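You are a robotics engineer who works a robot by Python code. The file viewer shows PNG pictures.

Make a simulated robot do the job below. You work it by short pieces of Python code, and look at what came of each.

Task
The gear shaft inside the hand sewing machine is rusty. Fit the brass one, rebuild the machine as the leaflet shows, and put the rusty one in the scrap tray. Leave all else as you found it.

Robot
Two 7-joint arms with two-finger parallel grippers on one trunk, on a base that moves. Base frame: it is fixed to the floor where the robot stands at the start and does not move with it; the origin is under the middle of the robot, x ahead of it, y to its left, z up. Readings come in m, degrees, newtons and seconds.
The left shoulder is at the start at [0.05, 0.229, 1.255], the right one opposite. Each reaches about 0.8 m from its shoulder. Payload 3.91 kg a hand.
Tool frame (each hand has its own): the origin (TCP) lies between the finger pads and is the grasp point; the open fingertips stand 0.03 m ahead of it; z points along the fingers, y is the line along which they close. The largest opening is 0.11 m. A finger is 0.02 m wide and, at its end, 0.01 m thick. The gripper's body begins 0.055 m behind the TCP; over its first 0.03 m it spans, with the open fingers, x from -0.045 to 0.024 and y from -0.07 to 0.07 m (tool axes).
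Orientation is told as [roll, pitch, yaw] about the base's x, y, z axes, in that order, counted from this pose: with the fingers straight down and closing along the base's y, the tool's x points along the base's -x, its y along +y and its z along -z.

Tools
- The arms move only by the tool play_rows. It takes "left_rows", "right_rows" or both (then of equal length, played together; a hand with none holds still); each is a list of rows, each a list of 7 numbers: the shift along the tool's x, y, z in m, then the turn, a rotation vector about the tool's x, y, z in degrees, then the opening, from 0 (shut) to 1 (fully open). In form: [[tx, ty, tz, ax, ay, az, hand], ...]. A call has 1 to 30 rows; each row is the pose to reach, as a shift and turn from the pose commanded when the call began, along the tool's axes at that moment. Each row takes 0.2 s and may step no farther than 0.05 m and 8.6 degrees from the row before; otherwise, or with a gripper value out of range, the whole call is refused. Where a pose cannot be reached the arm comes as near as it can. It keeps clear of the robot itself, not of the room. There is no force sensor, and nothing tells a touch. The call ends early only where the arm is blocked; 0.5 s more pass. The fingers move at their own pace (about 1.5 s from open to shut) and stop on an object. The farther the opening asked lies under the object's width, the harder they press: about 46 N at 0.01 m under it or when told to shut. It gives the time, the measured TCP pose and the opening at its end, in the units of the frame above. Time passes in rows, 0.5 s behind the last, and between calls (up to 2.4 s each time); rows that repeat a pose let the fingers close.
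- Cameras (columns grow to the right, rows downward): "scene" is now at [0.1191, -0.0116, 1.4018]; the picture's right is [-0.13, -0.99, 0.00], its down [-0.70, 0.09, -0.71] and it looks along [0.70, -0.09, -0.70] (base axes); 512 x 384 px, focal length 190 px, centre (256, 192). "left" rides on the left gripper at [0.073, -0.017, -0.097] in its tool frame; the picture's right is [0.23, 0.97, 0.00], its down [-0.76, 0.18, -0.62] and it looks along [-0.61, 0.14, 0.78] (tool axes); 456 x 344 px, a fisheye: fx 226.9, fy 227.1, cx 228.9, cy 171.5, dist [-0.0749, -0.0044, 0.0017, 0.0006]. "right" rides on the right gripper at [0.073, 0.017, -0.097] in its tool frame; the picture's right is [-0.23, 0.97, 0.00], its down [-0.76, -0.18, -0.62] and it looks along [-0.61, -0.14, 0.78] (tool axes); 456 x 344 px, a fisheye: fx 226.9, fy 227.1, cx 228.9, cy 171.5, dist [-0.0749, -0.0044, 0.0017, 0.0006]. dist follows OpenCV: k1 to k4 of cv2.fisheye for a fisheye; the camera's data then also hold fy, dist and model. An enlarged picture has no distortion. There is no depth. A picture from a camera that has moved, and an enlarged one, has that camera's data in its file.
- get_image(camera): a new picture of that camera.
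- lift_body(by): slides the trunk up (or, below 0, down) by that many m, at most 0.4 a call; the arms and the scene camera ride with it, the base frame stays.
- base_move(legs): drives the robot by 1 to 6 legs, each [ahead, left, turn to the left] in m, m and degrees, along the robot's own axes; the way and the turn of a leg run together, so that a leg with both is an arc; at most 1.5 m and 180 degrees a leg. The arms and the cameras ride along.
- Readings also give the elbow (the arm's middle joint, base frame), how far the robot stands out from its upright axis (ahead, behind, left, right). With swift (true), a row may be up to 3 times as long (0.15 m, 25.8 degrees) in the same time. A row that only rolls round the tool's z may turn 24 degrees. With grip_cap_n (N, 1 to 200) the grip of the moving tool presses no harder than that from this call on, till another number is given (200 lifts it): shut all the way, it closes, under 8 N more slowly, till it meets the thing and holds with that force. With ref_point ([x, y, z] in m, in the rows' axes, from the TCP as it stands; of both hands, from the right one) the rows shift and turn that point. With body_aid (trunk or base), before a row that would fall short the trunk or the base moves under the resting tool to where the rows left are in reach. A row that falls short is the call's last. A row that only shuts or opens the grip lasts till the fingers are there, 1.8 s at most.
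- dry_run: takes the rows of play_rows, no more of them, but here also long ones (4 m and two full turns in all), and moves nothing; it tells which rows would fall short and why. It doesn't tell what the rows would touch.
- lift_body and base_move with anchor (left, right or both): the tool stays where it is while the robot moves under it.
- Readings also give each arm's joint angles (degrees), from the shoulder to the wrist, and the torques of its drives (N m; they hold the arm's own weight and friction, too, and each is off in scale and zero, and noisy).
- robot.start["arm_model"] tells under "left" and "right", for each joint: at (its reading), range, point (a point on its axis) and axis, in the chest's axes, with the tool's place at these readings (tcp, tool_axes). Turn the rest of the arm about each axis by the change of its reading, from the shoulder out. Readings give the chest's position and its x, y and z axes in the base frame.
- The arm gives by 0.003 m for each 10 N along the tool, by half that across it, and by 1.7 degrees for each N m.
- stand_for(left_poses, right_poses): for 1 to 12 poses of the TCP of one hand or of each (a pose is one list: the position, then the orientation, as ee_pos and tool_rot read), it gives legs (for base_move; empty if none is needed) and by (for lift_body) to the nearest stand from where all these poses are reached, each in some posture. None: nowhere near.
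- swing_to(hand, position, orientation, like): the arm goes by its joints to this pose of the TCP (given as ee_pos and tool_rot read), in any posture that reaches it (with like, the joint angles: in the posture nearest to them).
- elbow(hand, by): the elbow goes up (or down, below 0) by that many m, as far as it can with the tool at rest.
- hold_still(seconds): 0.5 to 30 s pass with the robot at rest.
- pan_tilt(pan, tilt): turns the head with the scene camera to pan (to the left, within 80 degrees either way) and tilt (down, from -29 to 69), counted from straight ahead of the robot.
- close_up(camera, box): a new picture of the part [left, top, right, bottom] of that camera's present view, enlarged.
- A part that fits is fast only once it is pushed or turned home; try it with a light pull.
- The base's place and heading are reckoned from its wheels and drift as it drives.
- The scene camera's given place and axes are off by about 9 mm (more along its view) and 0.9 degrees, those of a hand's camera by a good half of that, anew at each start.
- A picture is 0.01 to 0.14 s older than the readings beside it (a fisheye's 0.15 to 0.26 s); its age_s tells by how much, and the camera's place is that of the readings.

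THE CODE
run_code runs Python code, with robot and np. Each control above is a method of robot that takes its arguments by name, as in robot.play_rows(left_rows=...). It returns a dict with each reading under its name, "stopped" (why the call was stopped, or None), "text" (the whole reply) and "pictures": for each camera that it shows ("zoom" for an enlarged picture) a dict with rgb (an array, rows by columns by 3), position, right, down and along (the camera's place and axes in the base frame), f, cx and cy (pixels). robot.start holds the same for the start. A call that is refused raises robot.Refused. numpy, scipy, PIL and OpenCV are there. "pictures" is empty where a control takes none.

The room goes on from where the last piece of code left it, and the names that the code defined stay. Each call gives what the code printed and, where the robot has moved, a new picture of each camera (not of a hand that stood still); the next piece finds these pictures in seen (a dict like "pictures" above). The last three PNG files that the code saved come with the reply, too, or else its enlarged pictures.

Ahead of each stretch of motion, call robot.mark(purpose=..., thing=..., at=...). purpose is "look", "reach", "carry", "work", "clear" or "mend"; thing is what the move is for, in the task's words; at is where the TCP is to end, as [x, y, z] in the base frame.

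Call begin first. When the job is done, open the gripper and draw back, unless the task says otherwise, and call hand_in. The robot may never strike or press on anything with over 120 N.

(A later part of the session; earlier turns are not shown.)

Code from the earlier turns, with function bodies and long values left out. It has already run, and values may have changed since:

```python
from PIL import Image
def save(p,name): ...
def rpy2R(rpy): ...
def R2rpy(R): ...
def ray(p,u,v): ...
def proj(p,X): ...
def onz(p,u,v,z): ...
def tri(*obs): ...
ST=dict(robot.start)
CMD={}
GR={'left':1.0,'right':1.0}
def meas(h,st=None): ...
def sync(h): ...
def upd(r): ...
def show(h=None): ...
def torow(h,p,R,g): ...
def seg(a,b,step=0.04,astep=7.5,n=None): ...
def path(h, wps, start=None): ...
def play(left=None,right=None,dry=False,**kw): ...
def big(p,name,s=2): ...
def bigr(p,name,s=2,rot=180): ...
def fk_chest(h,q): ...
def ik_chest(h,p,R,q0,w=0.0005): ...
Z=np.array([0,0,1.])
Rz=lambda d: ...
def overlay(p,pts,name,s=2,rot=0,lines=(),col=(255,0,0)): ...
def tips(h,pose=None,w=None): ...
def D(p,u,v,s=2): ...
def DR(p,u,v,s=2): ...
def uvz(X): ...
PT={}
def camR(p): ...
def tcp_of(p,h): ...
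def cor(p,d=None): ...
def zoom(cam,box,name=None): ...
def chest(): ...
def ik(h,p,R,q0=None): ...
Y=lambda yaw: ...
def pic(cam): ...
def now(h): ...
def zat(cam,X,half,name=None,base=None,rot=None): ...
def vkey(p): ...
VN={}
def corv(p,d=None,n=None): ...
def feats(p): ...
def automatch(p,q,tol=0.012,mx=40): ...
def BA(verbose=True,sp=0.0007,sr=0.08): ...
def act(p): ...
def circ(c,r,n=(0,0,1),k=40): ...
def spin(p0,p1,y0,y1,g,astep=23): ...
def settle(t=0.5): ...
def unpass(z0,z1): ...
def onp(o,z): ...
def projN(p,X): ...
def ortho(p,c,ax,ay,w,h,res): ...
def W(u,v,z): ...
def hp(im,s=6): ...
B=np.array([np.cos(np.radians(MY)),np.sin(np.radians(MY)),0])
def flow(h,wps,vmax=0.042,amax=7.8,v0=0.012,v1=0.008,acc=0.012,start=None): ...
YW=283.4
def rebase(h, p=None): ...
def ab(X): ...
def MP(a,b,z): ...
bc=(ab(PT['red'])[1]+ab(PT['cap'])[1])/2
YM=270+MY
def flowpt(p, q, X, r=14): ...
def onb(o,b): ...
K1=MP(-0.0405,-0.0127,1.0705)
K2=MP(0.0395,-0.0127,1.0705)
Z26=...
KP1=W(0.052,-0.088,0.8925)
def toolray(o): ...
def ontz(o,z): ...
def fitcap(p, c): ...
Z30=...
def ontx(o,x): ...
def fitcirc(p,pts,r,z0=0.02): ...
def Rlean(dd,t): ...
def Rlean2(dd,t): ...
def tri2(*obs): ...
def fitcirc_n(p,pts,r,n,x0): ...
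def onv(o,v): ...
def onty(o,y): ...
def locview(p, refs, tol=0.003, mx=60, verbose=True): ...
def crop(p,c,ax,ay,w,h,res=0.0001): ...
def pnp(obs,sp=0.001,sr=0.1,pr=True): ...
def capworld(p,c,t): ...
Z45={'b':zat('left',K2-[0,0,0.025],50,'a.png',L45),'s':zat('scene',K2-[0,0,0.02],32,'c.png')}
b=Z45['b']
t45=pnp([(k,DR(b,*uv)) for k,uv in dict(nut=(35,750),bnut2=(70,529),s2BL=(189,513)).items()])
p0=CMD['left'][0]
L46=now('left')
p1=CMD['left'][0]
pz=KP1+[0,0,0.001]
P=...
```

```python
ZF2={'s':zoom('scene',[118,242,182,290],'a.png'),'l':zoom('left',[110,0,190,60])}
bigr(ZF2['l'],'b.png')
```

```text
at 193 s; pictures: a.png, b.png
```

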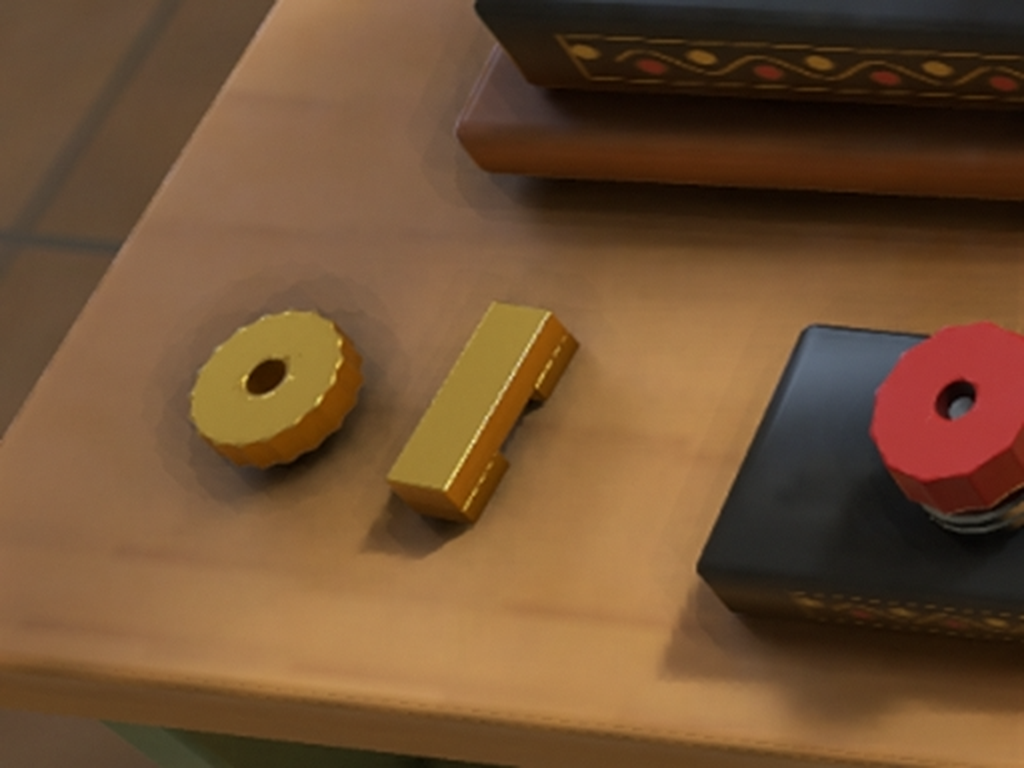

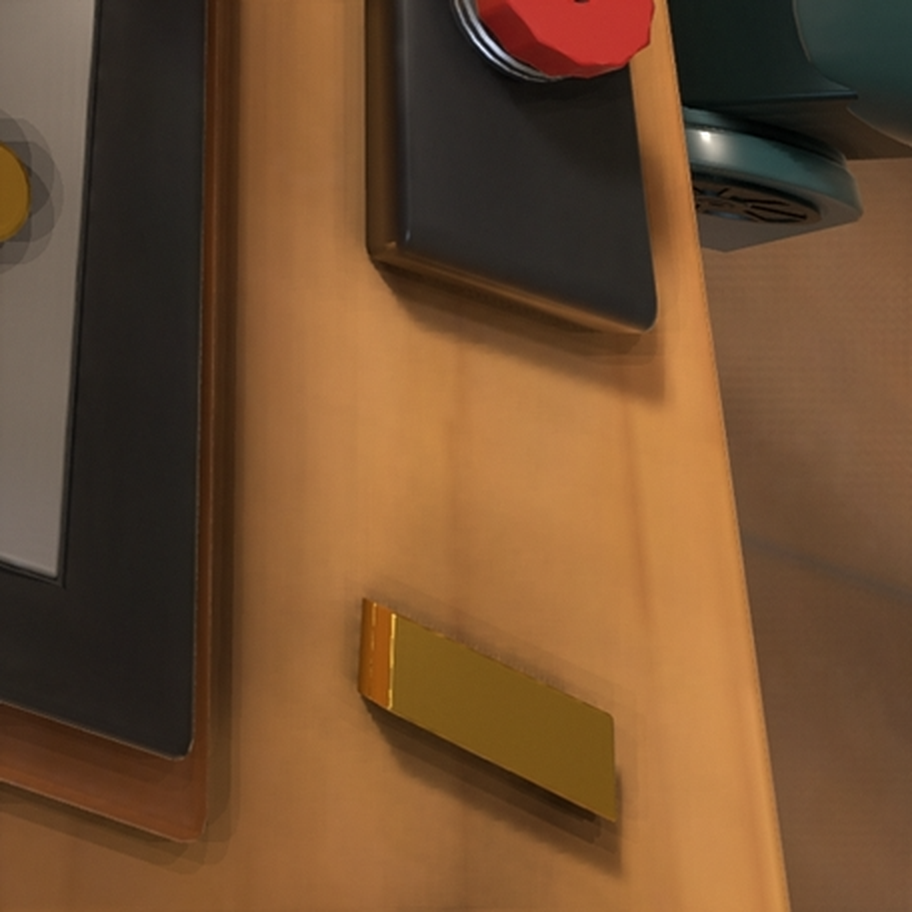

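```python
import inspect
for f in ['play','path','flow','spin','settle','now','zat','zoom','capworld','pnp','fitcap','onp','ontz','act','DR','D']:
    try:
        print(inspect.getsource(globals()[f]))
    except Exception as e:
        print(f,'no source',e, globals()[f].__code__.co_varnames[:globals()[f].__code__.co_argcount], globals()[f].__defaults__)
print(CMD,GR)
print('KP1',KP1,'K1',K1,'YW',YW,'YM',YM)
```

```text
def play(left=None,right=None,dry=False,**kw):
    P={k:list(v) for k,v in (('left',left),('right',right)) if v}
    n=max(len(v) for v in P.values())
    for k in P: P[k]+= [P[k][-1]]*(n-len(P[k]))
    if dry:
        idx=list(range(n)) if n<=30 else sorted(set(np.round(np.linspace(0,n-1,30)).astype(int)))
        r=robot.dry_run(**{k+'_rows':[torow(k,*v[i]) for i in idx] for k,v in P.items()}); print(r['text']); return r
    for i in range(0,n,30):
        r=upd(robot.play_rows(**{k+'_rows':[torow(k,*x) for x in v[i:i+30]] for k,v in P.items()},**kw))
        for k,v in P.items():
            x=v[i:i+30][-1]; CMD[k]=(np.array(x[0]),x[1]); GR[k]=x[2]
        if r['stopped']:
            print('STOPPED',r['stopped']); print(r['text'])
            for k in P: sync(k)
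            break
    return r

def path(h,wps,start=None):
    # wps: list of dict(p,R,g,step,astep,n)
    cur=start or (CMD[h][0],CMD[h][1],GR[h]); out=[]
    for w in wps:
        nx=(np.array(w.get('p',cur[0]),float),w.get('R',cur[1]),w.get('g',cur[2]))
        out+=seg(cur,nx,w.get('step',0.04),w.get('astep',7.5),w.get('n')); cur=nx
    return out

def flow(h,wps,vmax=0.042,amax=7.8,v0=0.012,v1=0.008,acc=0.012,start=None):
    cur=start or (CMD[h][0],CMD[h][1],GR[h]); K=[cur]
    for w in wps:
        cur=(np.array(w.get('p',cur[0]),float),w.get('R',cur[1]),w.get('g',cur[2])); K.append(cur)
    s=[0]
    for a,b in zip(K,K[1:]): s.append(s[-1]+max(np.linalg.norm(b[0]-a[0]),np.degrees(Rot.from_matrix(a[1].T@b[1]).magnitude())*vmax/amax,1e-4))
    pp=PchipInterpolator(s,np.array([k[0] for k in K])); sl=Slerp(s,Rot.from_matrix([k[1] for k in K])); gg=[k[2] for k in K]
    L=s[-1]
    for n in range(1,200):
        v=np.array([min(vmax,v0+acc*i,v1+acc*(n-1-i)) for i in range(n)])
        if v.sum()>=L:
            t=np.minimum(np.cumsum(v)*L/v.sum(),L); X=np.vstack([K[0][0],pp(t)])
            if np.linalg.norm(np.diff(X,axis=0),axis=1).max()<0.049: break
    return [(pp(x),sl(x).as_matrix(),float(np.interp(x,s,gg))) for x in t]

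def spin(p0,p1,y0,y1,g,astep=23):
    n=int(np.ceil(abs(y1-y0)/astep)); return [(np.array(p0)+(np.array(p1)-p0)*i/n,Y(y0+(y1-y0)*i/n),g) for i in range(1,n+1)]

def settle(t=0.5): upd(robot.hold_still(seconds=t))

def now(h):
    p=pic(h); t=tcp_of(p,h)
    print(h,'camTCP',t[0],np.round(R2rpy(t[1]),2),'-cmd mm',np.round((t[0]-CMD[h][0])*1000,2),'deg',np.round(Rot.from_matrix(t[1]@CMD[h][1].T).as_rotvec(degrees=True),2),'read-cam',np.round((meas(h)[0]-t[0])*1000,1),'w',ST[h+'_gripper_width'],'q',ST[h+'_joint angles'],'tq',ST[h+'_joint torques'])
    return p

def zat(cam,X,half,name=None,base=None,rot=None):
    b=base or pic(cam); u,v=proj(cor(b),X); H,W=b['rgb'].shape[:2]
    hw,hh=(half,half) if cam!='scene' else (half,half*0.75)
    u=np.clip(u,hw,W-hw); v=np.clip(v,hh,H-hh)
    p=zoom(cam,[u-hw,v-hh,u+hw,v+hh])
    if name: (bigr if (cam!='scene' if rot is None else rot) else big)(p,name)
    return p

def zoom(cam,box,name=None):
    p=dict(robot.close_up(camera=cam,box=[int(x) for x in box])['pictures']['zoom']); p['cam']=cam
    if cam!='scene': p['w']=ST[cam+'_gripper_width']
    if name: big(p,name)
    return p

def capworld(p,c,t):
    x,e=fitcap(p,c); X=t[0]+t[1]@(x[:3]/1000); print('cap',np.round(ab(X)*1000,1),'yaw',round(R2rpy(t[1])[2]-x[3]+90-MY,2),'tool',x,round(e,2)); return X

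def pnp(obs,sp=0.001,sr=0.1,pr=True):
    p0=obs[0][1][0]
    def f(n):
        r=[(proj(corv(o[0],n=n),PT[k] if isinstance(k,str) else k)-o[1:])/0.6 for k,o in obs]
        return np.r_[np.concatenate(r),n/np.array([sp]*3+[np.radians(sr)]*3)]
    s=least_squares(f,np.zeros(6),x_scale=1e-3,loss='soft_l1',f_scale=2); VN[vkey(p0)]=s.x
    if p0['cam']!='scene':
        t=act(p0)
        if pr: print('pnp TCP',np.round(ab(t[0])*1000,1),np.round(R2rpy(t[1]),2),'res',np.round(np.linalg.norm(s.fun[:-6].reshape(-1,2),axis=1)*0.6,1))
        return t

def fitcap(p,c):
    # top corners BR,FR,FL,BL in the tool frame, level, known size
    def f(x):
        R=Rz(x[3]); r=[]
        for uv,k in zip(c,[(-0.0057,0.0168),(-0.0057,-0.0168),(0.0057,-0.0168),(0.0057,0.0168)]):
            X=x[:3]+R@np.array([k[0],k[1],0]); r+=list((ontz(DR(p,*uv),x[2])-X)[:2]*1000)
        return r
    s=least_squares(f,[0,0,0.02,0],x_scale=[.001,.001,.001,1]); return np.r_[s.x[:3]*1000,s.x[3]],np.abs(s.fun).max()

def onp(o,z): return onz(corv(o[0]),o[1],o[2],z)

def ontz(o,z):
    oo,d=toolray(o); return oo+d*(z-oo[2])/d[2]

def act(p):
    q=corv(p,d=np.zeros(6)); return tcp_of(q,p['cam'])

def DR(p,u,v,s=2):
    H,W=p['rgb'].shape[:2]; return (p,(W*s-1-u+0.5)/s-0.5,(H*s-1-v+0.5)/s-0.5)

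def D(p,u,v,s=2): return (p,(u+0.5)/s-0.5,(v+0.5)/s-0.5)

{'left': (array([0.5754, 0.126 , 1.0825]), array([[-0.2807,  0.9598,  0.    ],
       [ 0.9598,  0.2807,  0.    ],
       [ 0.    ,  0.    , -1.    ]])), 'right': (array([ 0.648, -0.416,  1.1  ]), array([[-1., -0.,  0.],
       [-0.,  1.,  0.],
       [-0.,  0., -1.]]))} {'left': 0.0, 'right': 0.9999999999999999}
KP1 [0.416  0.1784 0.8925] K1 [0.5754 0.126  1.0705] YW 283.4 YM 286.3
at 193 s; pictures: none, as the robot has not moved
```

```python
print({k:(v['rgb'].shape, v['cam']) for k,v in ZF2.items()})
zs=zat('scene',W(0.052,-0.088,0.87),16,'s_cap')
full=pic('scene'); big(full,'s_full')
for c in [(493,303),(551,310),(443,491),(389,479)]:
    for z in (0.874,):
        print(c, np.round(uvz(onp(D(ZF2['s'],*c),z))*1000,1))
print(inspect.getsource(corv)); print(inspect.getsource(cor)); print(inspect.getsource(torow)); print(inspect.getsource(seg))
```

```text
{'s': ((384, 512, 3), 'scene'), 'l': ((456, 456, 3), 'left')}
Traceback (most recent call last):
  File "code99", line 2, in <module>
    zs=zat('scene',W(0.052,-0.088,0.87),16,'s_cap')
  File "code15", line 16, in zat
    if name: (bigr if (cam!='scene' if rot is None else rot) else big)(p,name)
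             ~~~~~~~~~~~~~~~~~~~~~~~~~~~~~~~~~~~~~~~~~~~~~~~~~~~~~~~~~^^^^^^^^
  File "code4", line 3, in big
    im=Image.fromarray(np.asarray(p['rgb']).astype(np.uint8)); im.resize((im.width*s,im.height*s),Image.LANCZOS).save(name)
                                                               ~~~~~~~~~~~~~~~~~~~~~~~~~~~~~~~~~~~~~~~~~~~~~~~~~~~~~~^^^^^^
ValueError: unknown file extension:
at 193 s; pictures: 532_zoom.png
```

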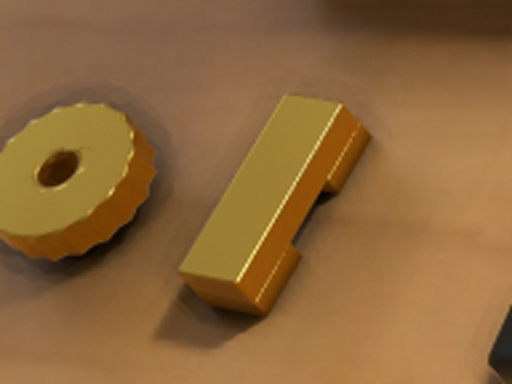

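```python
zs=zat('scene',W(0.052,-0.088,0.87),16,'s_cap.png')
full=pic('scene'); big(full,'s_full.png')
for c in [(493,303),(551,310),(443,491),(389,479)]:
    for z in (0.874,):
        print(c, np.round(uvz(onp(D(ZF2['s'],*c),z))*1000,1))
bigr(ZF2['l'],'zf2l.png')
```

```text
(493, 303) [ 69.8 -83.5 874. ]
(551, 310) [ 69.6 -94.8 874. ]
(443, 491) [ 36.  -92.3 874. ]
(389, 479) [ 37.  -81.7 874. ]
at 193 s; pictures: s_cap.png, s_full.png, zf2l.png
```

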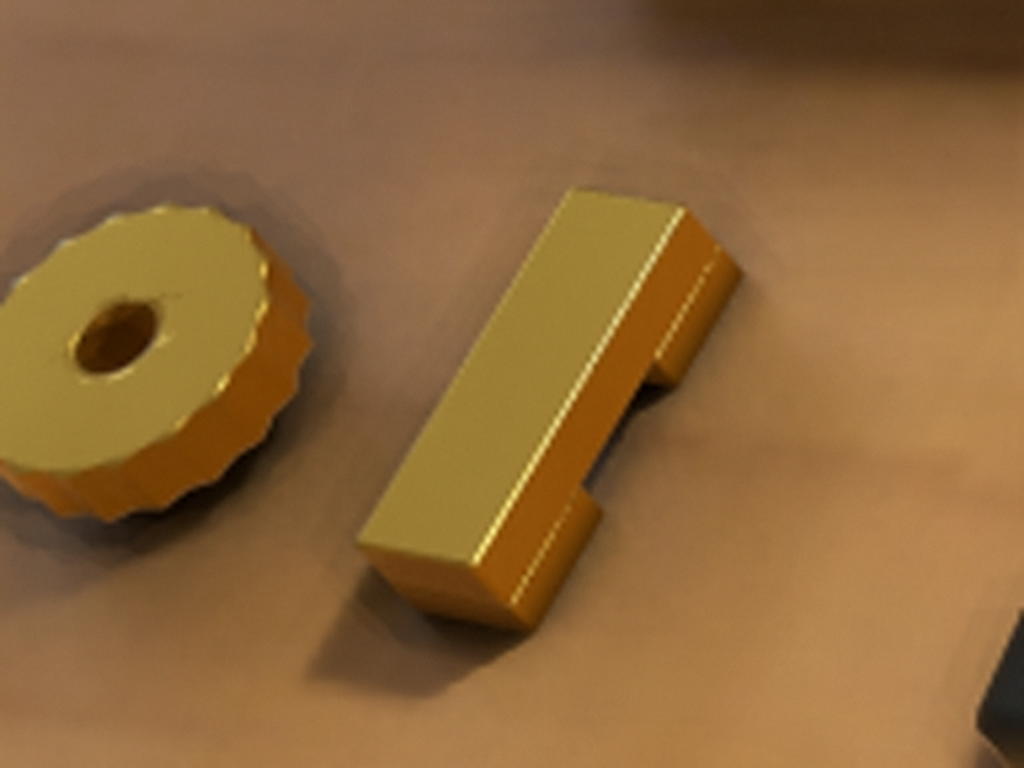

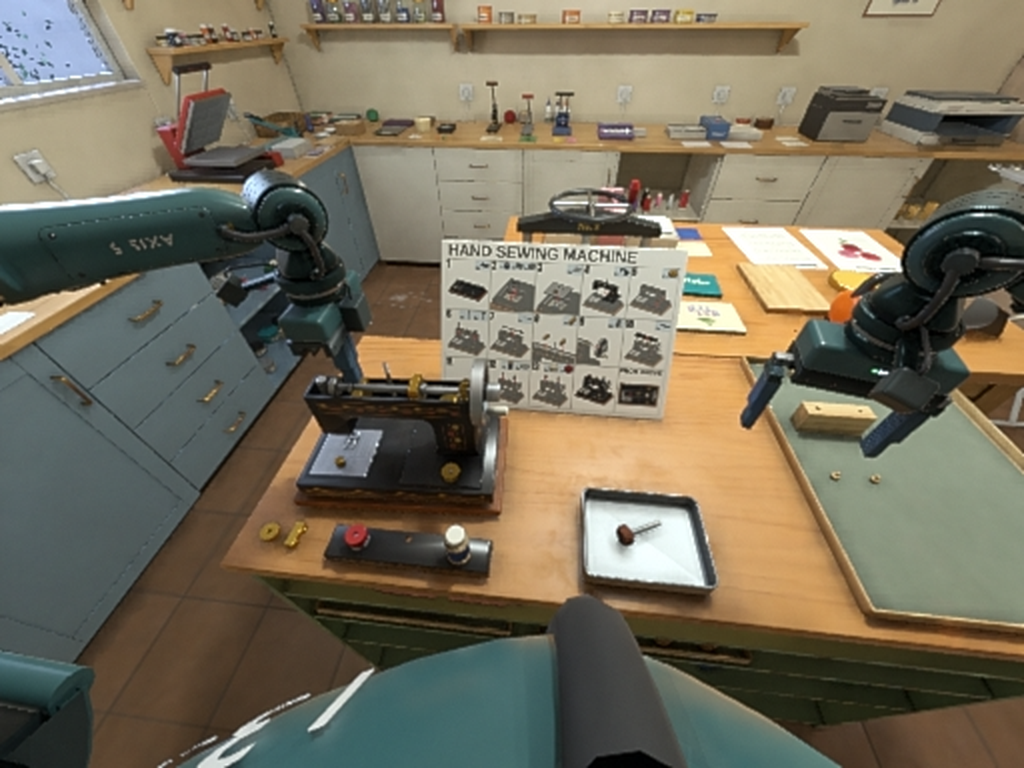

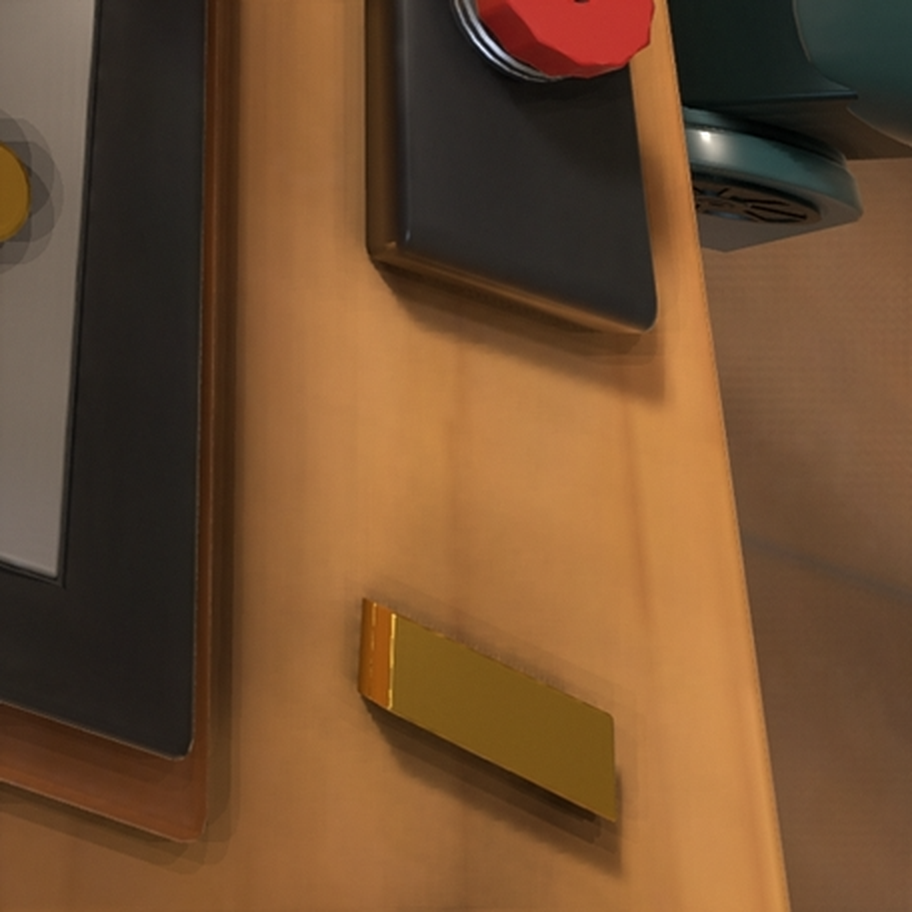

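```python
KP1b=W(0.053,-0.088,0.8905); YC=281.0
robot.mark(purpose='mend',thing='left bearing cap',at=[float(x) for x in KP1b])
rows=flow('left',[dict(p=MP(-0.0405,-0.016,1.098),g=0.05),dict(p=MP(-0.045,-0.08,1.105),g=0.25),dict(p=W(0.06,-0.088,1.03),R=Y(YC),g=0.44),dict(p=W(0.053,-0.088,0.95),R=Y(YC),g=0.44),dict(p=W(0.053,-0.088,0.912),R=Y(YC),g=0.44)])
print(len(rows)); r=play(left=rows); settle()
LA=now('left'); t=act(LA); print(uvz(t[0]))
ZA=zat('left',W(0.053,-0.088,0.872),45,'za.png',base=LA)
```

```text
11
left camTCP [0.418  0.1795 0.9109] [ -0.09  -0.04 -78.96] -cmd mm [ 1.04  0.81 -1.08] deg [-0.05  0.08  0.04] read-cam [ 0.  -0.7  0.8] w 0.0482 q [82.4, 79.2, -116.2, 118.7, -109.0, 61.8, 134.0] tq [6.85, 2.15, 4.09, 1.09, -0.04, 0.01, 0.03]
[ 0.0542 -0.0875  0.9109]
at 196 s; pictures: scene, left, za.png
```

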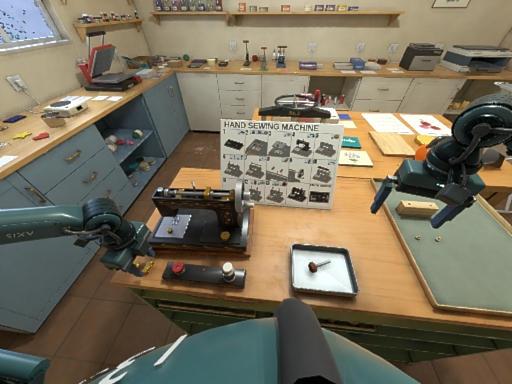

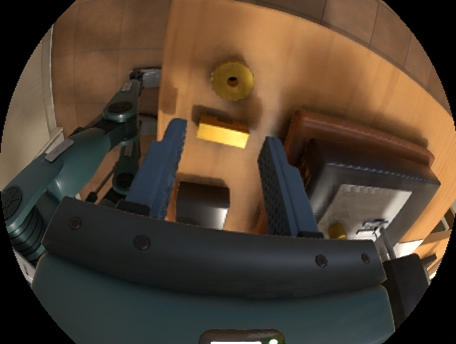

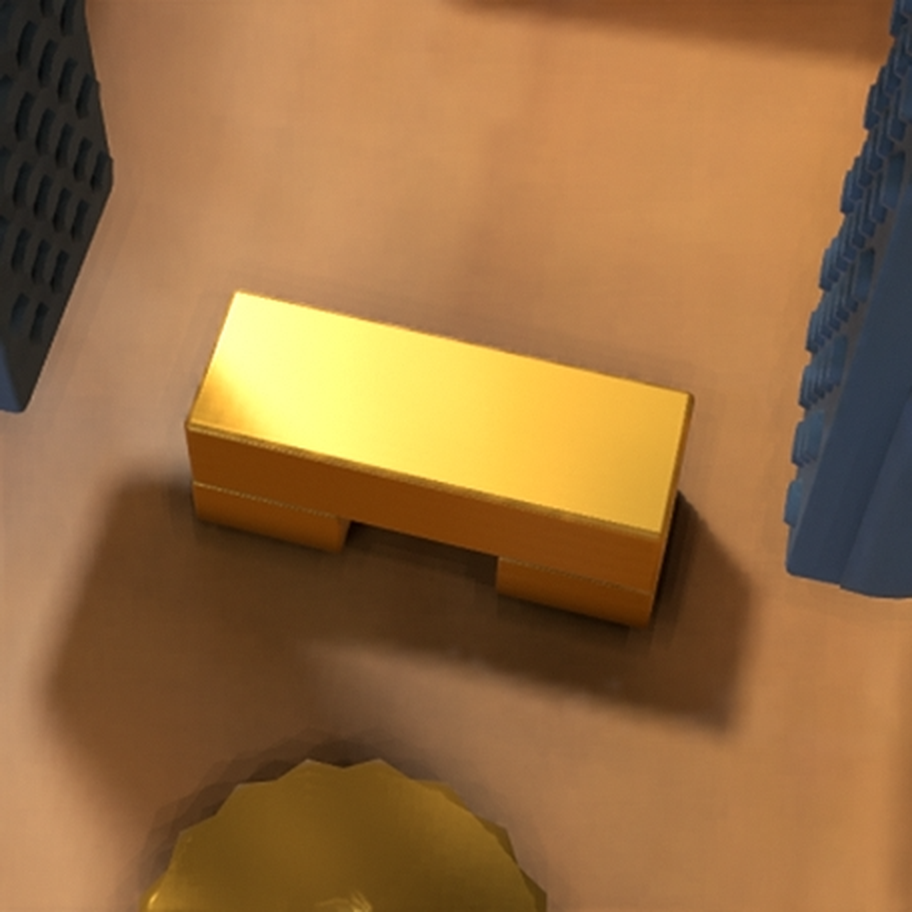

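```python
c=[(235,291),(694,394),(668,539),(186,427)]
x,e=fitcap(ZA,c); print(x,e)
X=t[0]+t[1]@(x[:3]/1000); print(uvz(X))
# finger tip corners
for uv in [(20,410),(110,185),(790,572),(840,588)]:
    print(uv, np.round(ontz(DR(ZA,*uv),0.03)*1000,1))
# cap foot
for uv in [(200,518),(648,628),(195,483),(655,594)]:
    o,d=toolray(DR(ZA,*uv)); xx=(x[0]/1000+0.0057); print(uv, np.round((o+d*(xx-o[0])/d[0])*1000,1))
```

```text
[-0.8118 -1.0707 37.1939  1.4649] 0.08502646239813907
[ 0.053  -0.0882  0.8737]
(20, 410) [ 9.5 25.1 30. ]
(110, 185) [-9.2 25.  30. ]
(790, 572) [  9.6 -25.3  30. ]
(840, 588) [  9.9 -28.5  30. ]
(200, 518) [ 4.9 15.7 49.9]
(648, 628) [  4.9 -17.8  52.1]
(195, 483) [ 4.9 15.6 44.5]
(655, 594) [  4.9 -17.7  46.5]
at 196 s; pictures: none, as the robot has not moved
```

```python
YC=279.6
KP1c=W(0.0522,-0.0886,0.8935)
robot.mark(purpose='mend',thing='left bearing cap',at=[float(x) for x in KP1c])
rows=path('left',[dict(p=KP1c+[0,0,0.008],R=Y(YC),n=1),dict(p=KP1c,n=2)])
r=play(left=rows); settle()
LB=now('left'); t=act(LB); print(uvz(t[0]))
ZB=zat('left',W(0.053,-0.088,0.872),50,'zb.png',base=LB)
```

```text
left camTCP [0.4157 0.1784 0.8927] [  0.03   0.07 -80.34] -cmd mm [-0.63  0.47 -0.78] deg [ 0.07 -0.01  0.06] read-cam [0.3 0.4 0.4] w 0.0482 q [80.0, 77.6, -117.0, 117.0, -110.8, 59.0, 133.9] tq [7.65, 2.46, 4.01, 1.37, -0.03, 0.07, 0.02]
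[ 0.0517 -0.088   0.8927]
at 197 s; pictures: scene, left, zb.png
```

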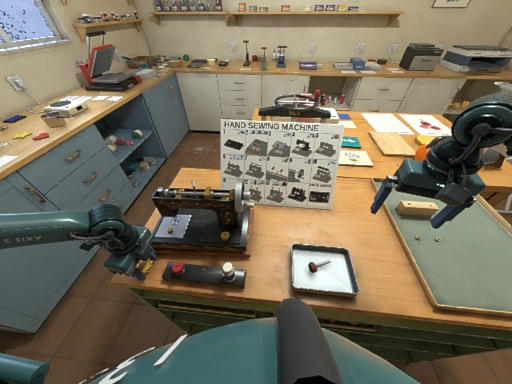

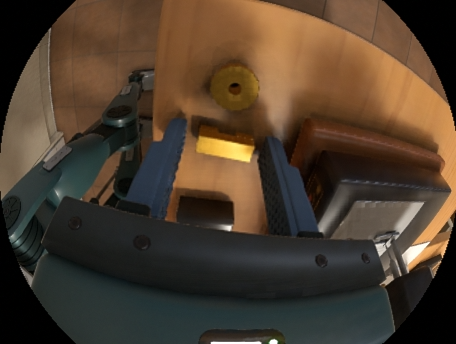

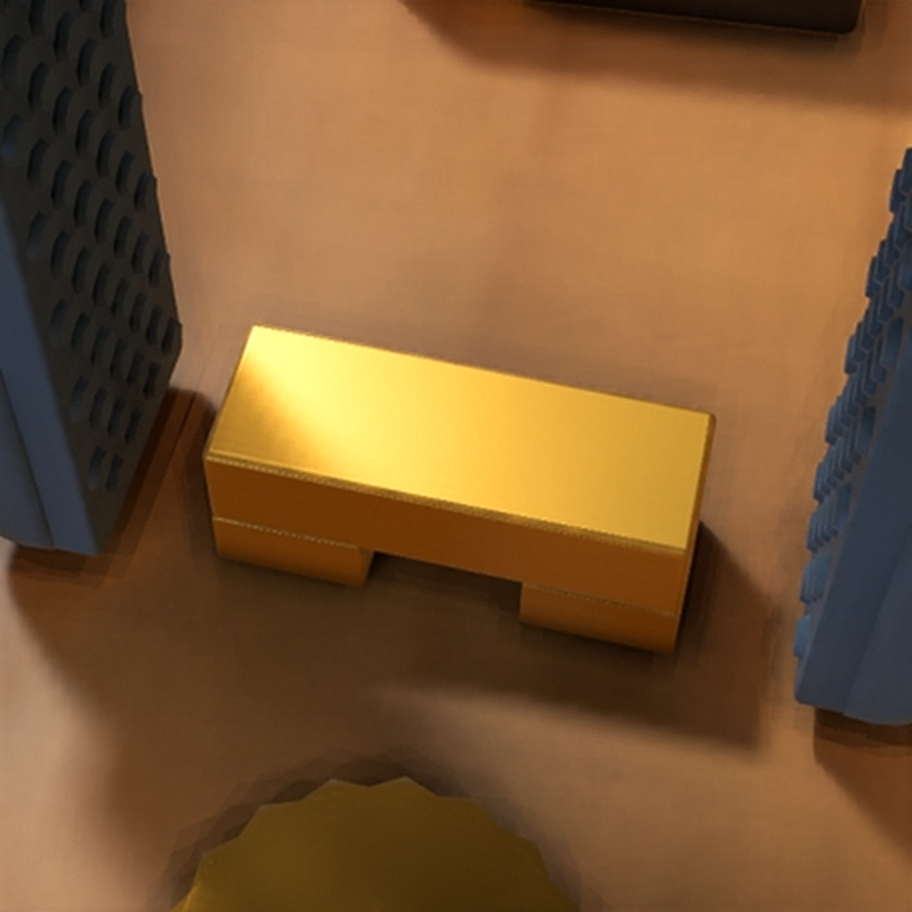

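```python
print(fitcap(ZB,[(253,325),(716,413),(692,552),(204,458)]))
robot.mark(purpose='mend',thing='left bearing cap',at=[float(x) for x in KP1c])
r=play(left=[(KP1c,Y(YC),0.0)],grip_cap_n=30)
print('w',ST['left_gripper_width'])
ZC=zoom('left',[178,90,278,190],None); bigr(ZC,'zc.png')
if 0.030<ST['left_gripper_width']<0.036:
    rows=path('left',[dict(p=KP1c+[0,0,0.005],n=1),dict(p=KP1c+[0,0,0.03],n=2)])
    r=play(left=rows)
    print('w',ST['left_gripper_width'])
    LD=now('left'); ZD=zoom('left',[178,90,278,190],None); bigr(ZD,'zd.png')
```

```text
(array([ 0.255 ,  0.3681, 19.7248, -0.1918]), np.float64(0.1314954646868538))
w 0.0331
w 0.0331
left camTCP [0.4147 0.181  0.9227] [ -0.04  -0.01 -80.3 ] -cmd mm [-1.57  3.05 -0.8 ] deg [-0.01  0.04  0.1 ] read-cam [ 1.8 -0.7 -0.5] w 0.0331 q [82.7, 80.7, -114.5, 120.3, -108.3, 63.8, 132.2] tq [7.71, 1.85, 4.48, 1.24, -0.02, 0.15, -0.03]
at 200 s; pictures: scene, left, zc.png, zd.png
```

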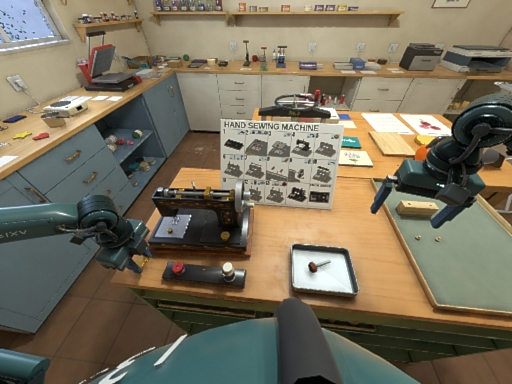

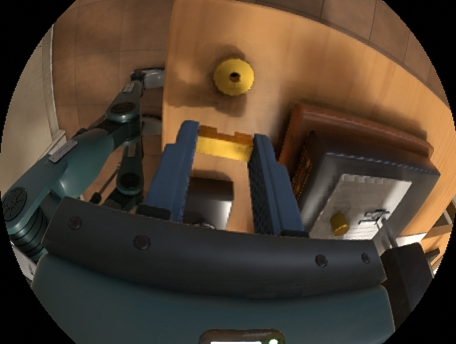

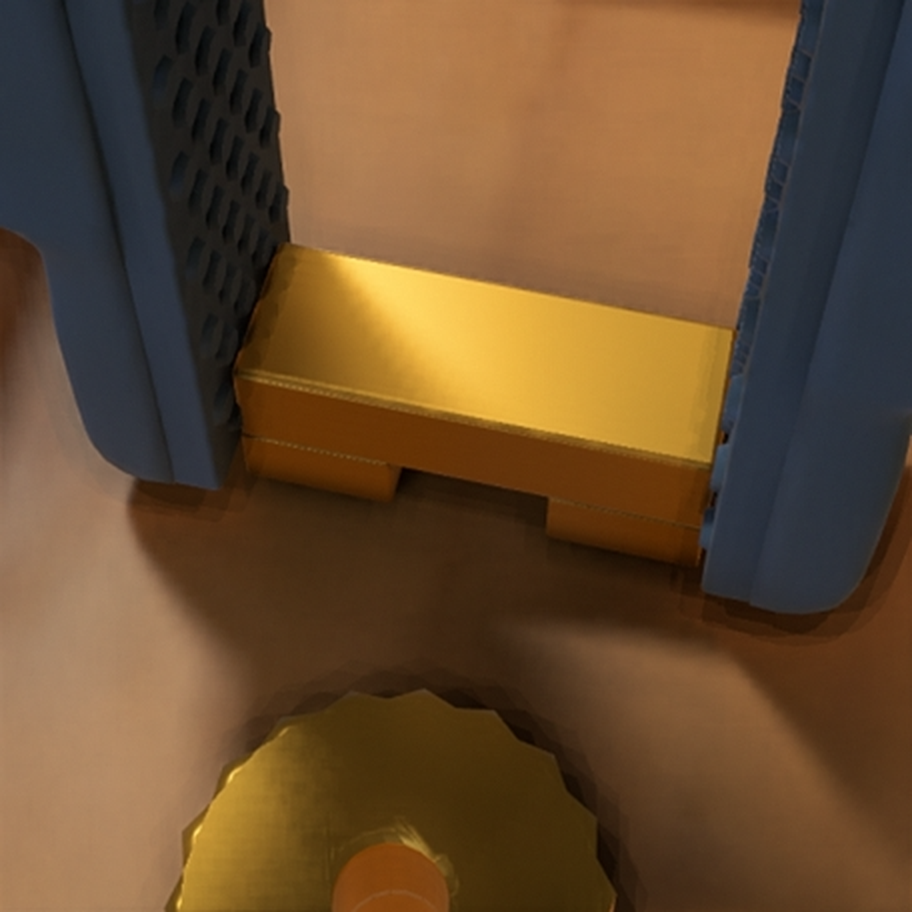

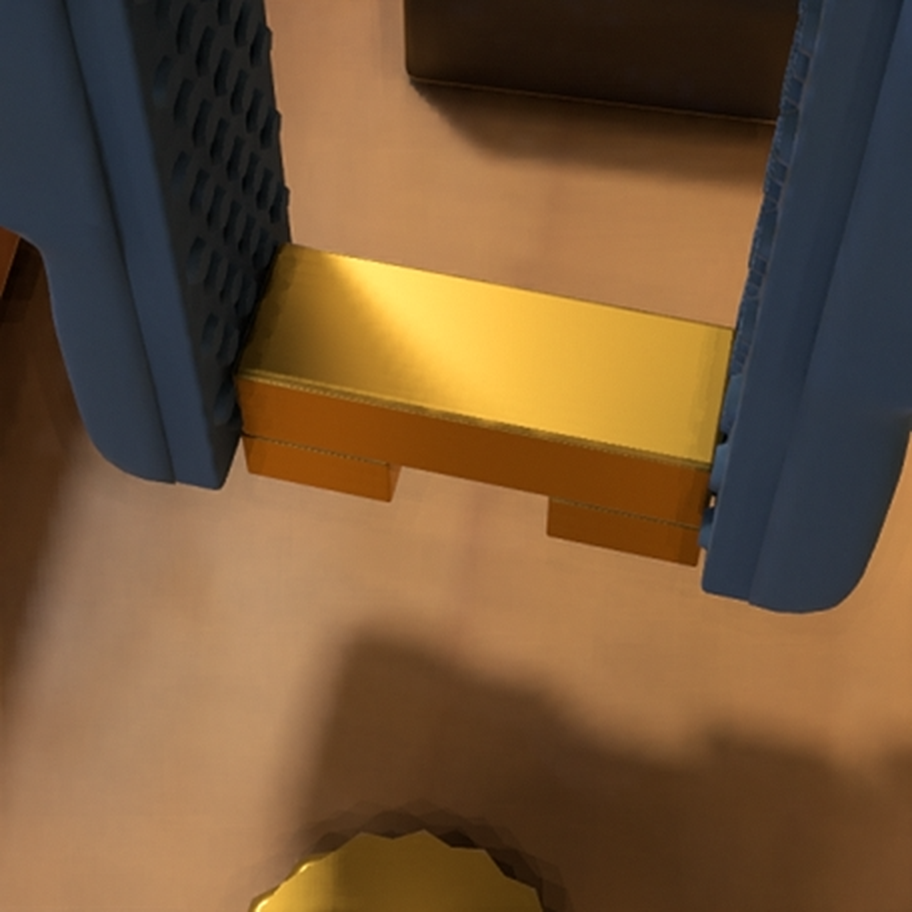

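```python
robot.mark(purpose='carry',thing='left bearing cap',at=[float(x) for x in K1])
rows=flow('left',[dict(p=W(0.058,-0.088,1.04),R=Y(283)),dict(p=MP(-0.043,-0.08,1.105),R=Y(YM)),dict(p=MP(-0.0405,-0.018,1.105)),dict(p=K1+[0,0,0.018]),dict(p=K1+[0,0,0.012])],vmax=0.036,v0=0.014,v1=0.005,acc=0.010)
print(len(rows)); r=play(left=rows); settle()
LE=now('left'); ZE=zoom('left',[178,90,278,190],None); bigr(ZE,'ze.png')
ZE2=zoom('left',[128,70,328,270],None); bigr(ZE2,'ze2.png')
print({k:np.round(ab(v)*1000,1) for k,v in PT.items()})
```

```text
13
left camTCP [0.5753 0.1276 1.0839] [ -0.14  -0.23 -73.79] -cmd mm [-0.09  1.59  1.35] deg [-0.26  0.07 -0.09] read-cam [ 0.4  0.4 -0.1] w 0.0331 q [98.3, 55.7, -100.3, 100.8, -85.8, 85.7, 139.2] tq [12.74, -0.19, 5.55, -0.78, -0.03, 0.03, 0.02]
{'nut': array([  -0.7,   -0.5, 1073.3]), 'red': array([ -65.2,  -12.9, 1085.9]), 'cap': array([  74.3,  -12.7, 1114.5]), 'bnut': array([ 84.4, -72.5, 931.4]), 'np1': array([-133.6,  -73.9,  909.3]), 'np2': array([-46.8, -74.2, 910.4]), 'np3': array([-24.9, -23.7, 956.9]), 'fp1': array([  9.6, -88.3, 917. ]), 'fp2': array([128.6, -89. , 918. ]), 'seamL': array([-109.6,  -38. , 1042.4]), 'seamR': array([ 116. ,  -36.3, 1040.6]), 'crank': array([ 167.6,  -19.1, 1001.7]), 'hub': array([ 157.5,  -19.2, 1040.7]), 'npk': array([-90.6, -56.7, 923.7]), 'tbl': array([-200.5,  328.8,  862.3]), 'c1BR': array([ -35.3,    4. , 1052.5]), 'c1FR': array([ -35. ,  -29. , 1052.5]), 'c1FL': array([ -46.2,  -29.1, 1052.6]), 'c1BL': array([ -46.3,    4.2, 1051.9]), 'c2BR': array([  45. ,    3.9, 1052.2]), 'c2FR': array([  45.1,  -29.7, 1052. ]), 'c2FL': array([  33.5,  -29.6, 1051.9]), 'c2BL': array([  33.4,    4.4, 1051.3]), 'nbar': array([ -90.8,  -12.4, 1051.3]), 'bnut2': array([ 84.6,  47.6, 930.8]), 'trBL':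 array([-111.5,    8.3, 1038.6]), 'trFL': array([-111.4,  -34.2, 1038.2]), 's2BR': array([  45. ,    5.1, 1037.8]), 's2fR': array([  45. ,  -18.1, 1037.5]), 's2BL': array([  33.3,    4.9, 1038.4]), 's2fL': array([  33.3,  -18.2, 1037.9]), 'rust': array([  83.1,  -12.4, 1022.9]), 'brass': array([699.6, 100.8, 935.4]), 'blkBL': array([679.9, 115.3, 911.6]), 'blkFL': array([678.9,  86.4, 910.6]), 'hole': array([  83.1,  -12.6, 1010.6])}
at 203 s; pictures: scene, left, ze.png, ze2.png
```

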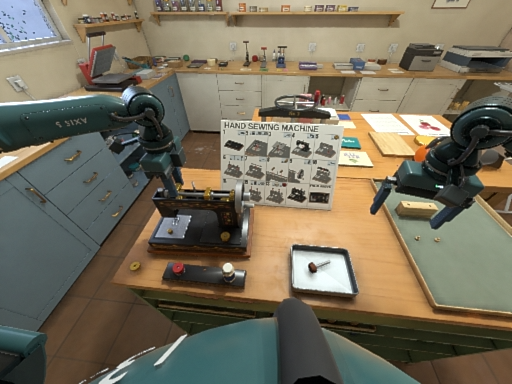

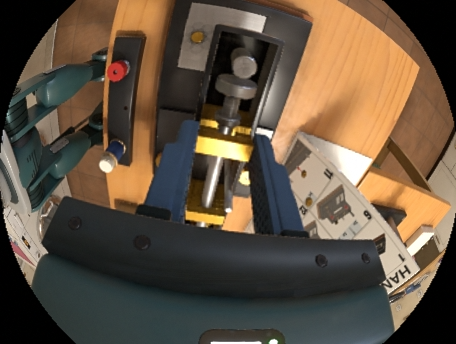

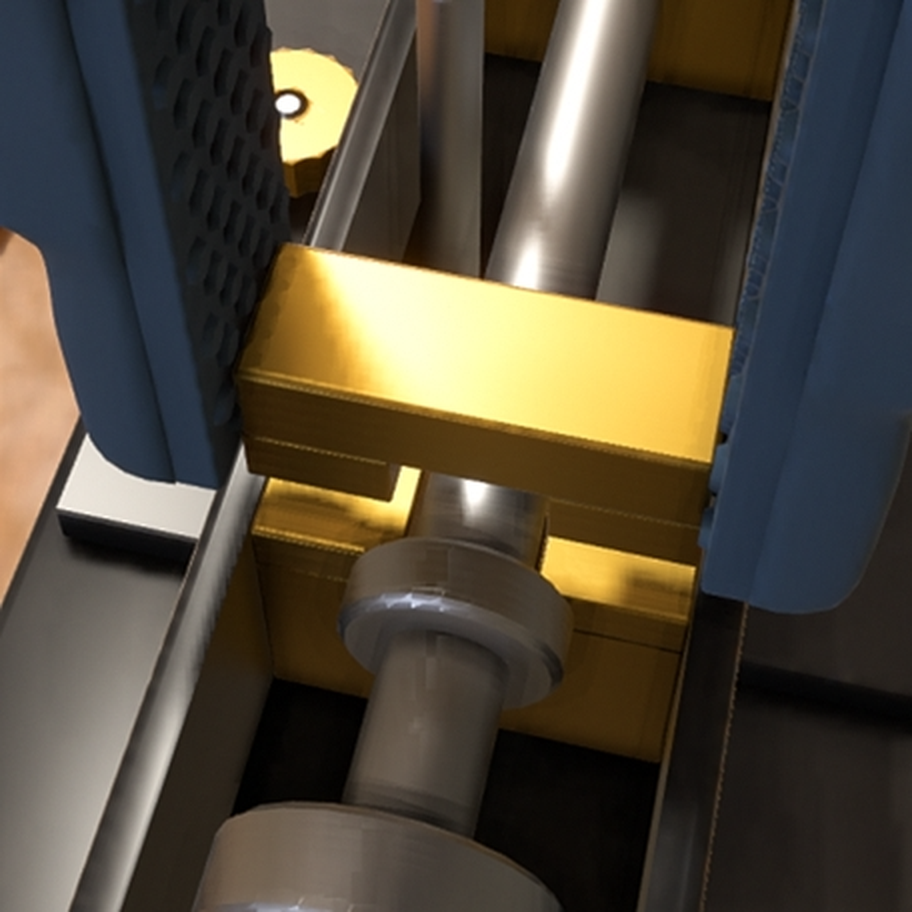

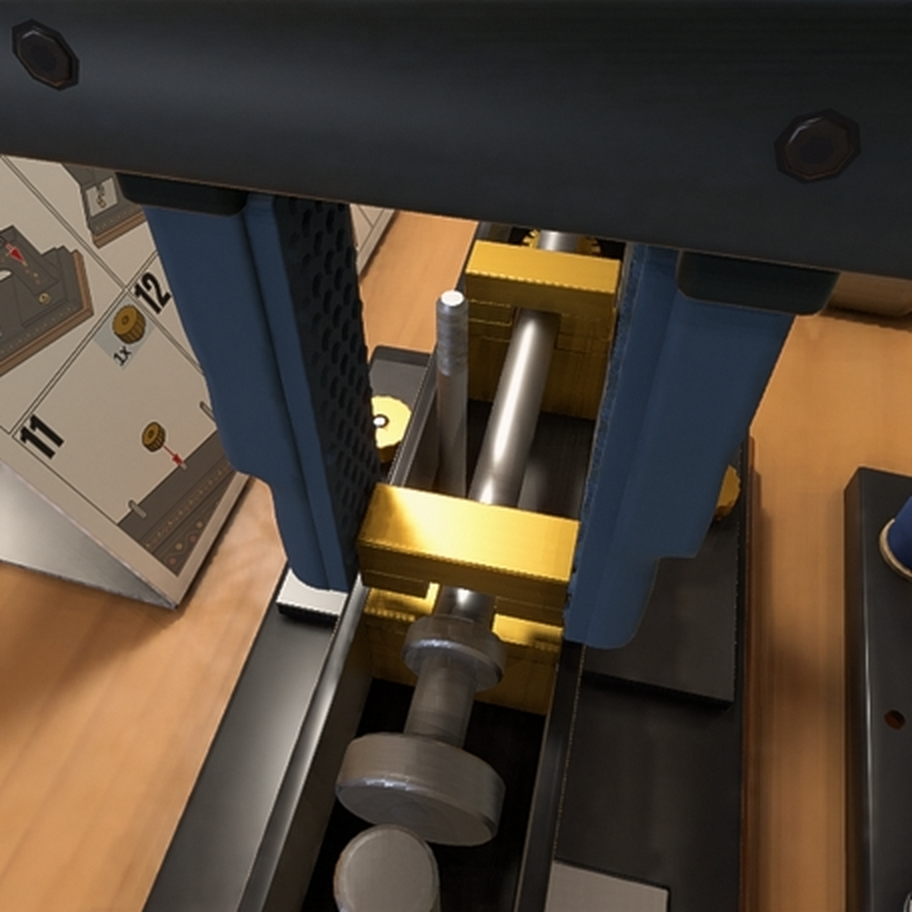

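```python
ZE3=zoom('left',[178,0,298,120],None); bigr(ZE3,'ze3.png')
t=pnp([('nut',DR(ZE2,452,298)),('bnut2',DR(ZE,288,103)),('c2BR',DR(ZE2,474,241)),('c2FR',DR(ZE2,618,260)),('c2FL',DR(ZE2,614,293)),('c2BL',DR(ZE2,467,273))])
X=capworld(ZE,[(286,243),(739,328),(716,465),(236,373)],t)
for uv in [(253,532),(694,620),(419,470),(548,537)]:
    print(uv,np.round(ab(onp(DR(ZE,*uv),1.038))*1000,1))
tt=act(ZE); 
for uv in [(249,472),(391,499),(548,533),(696,565)]:
    print(uv,np.round(ab(onp(DR(ZE,*uv),t[0][2]-0.0337))*1000,1))
```

```text
pnp TCP [ -44.   -13.2 1085.3] [ -0.16  -0.2  -73.8 ] res [0.8 0.4 1.8 1.  0.1 1.4]
cap [ -43.5  -13.4 1064.7] yaw 0.14 tool [-0.4833 -0.1657 20.6077 -0.2389] 0.16
(253, 532) [ -47.7    5.  1038. ]
(694, 620) [ -47.3  -31.1 1038. ]
(419, 470) [ -39.1   -6.8 1038. ]
(548, 537) [ -42.7  -18.5 1038. ]
(249, 472) [ -49.7    3.5 1051.6]
(391, 499) [ -49.5   -7.4 1051.6]
(548, 533) [ -49.6  -19.3 1051.6]
(696, 565) [ -49.7  -30.2 1051.6]
at 203 s; pictures: ze3.png
```

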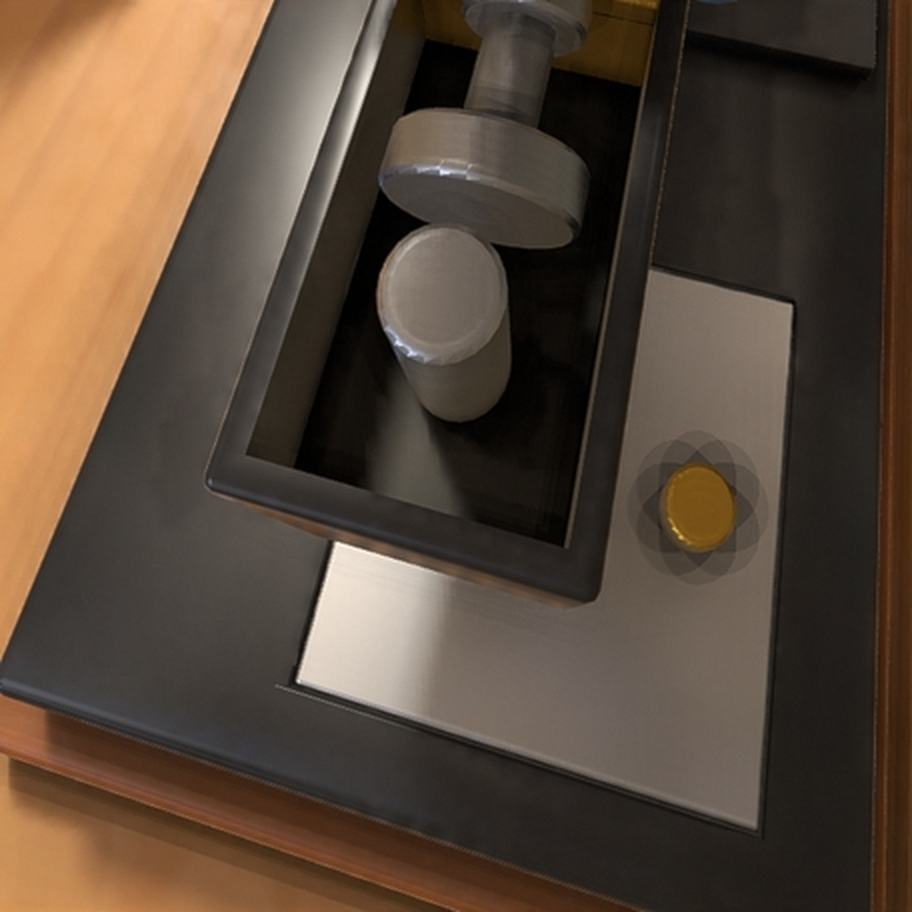

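```python
VN.pop(vkey(ZE),None)
t=pnp([('nut',DR(ZE2,452,298)),('bnut2',DR(ZE,288,103)),('c2BR',DR(ZE2,474,241)),('c2FR',DR(ZE2,618,260)),('c2FL',DR(ZE2,614,293)),('c2BL',DR(ZE2,467,273)),('nbar',DR(ZE3,444,294)),('npk',DR(ZE3,699,507)),('np1',DR(ZE3,762,831)),('np2',DR(ZE3,795,301)),('trBL',DR(ZE3,207,487)),('trFL',DR(ZE3,600,598))])
X=capworld(ZE,[(286,243),(739,328),(716,465),(236,373)],t)
for uv in [(253,532),(694,620),(419,470),(548,537)]:
    print(uv,np.round(ab(onp(DR(ZE,*uv),1.038))*1000,1))
for uv in [(249,472),(391,499),(548,533),(696,565)]:
    print(uv,np.round(ab(onp(DR(ZE,*uv),t[0][2]-0.0342))*1000,1))
print('reading', np.round(ab(tcp_of(LE,'left')[0])*1000,1), 'cmd',np.round(ab(CMD['left'][0])*1000,1))
bigr(Z26['b'],'z26b.png')
```

```text
pnp TCP [ -41.7  -12.6 1083.3] [ -0.11  -0.18 -73.87] res [1.  2.2 2.1 2.3 1.3 1.5 1.8 1.6 1.7 0.6 1.6 0.5]
cap [ -41.1  -12.8 1062.6] yaw 0.07 tool [-0.4833 -0.1657 20.6077 -0.2389] 0.16
(253, 532) [ -46.4    5.1 1038. ]
(694, 620) [ -46.   -30.4 1038. ]
(419, 470) [ -37.9   -6.5 1038. ]
(548, 537) [ -41.5  -18.  1038. ]
(249, 472) [ -47.1    4.2 1049.1]
(391, 499) [ -46.9   -6.7 1049.1]
(548, 533) [ -47.   -18.7 1049.1]
(696, 565) [ -47.2  -29.7 1049.1]
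reading [ -42.1  -12.3 1083.9] cmd [ -40.5  -12.7 1082.5]
at 203 s; pictures: z26b.png
```

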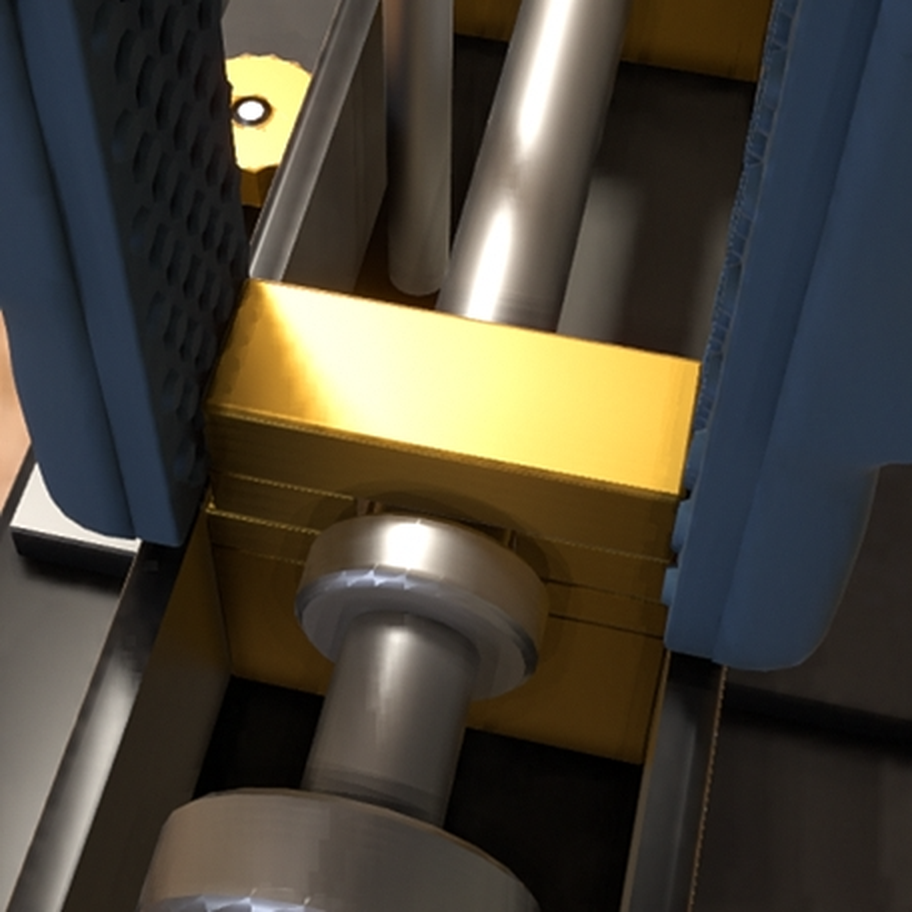

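```python
K1b=MP(-0.0396,-0.0126,1.0712)
robot.mark(purpose='carry',thing='left bearing cap',at=[float(x) for x in K1b])
rows=path('left',[dict(p=K1b+[0,0,0.008],n=1),dict(p=K1b+[0,0,0.003],n=2)])
r=play(left=rows); settle()
LF=now('left'); ZF_=zoom('left',[178,90,278,190],None); bigr(ZF_,'zf.png')
print('reading', np.round(ab(tcp_of(LF,'left')[0])*1000,1), 'cmd',np.round(ab(CMD['left'][0])*1000,1))
```

```text
left camTCP [0.576  0.1279 1.0744] [ -0.15  -0.29 -73.74] -cmd mm [0.24 2.76 0.23] deg [-0.32  0.06 -0.04] read-cam [ 0.1 -2.   0.9] w 0.0331 q [97.4, 55.5, -100.6, 100.8, -86.5, 84.7, 139.4] tq [12.55, -0.3, 5.73, -0.52, -0.05, 0.09, 0.04]
reading [ -42.2  -11.6 1074.4] cmd [ -39.6  -12.6 1074.2]
at 204 s; pictures: scene, left, zf.png
```

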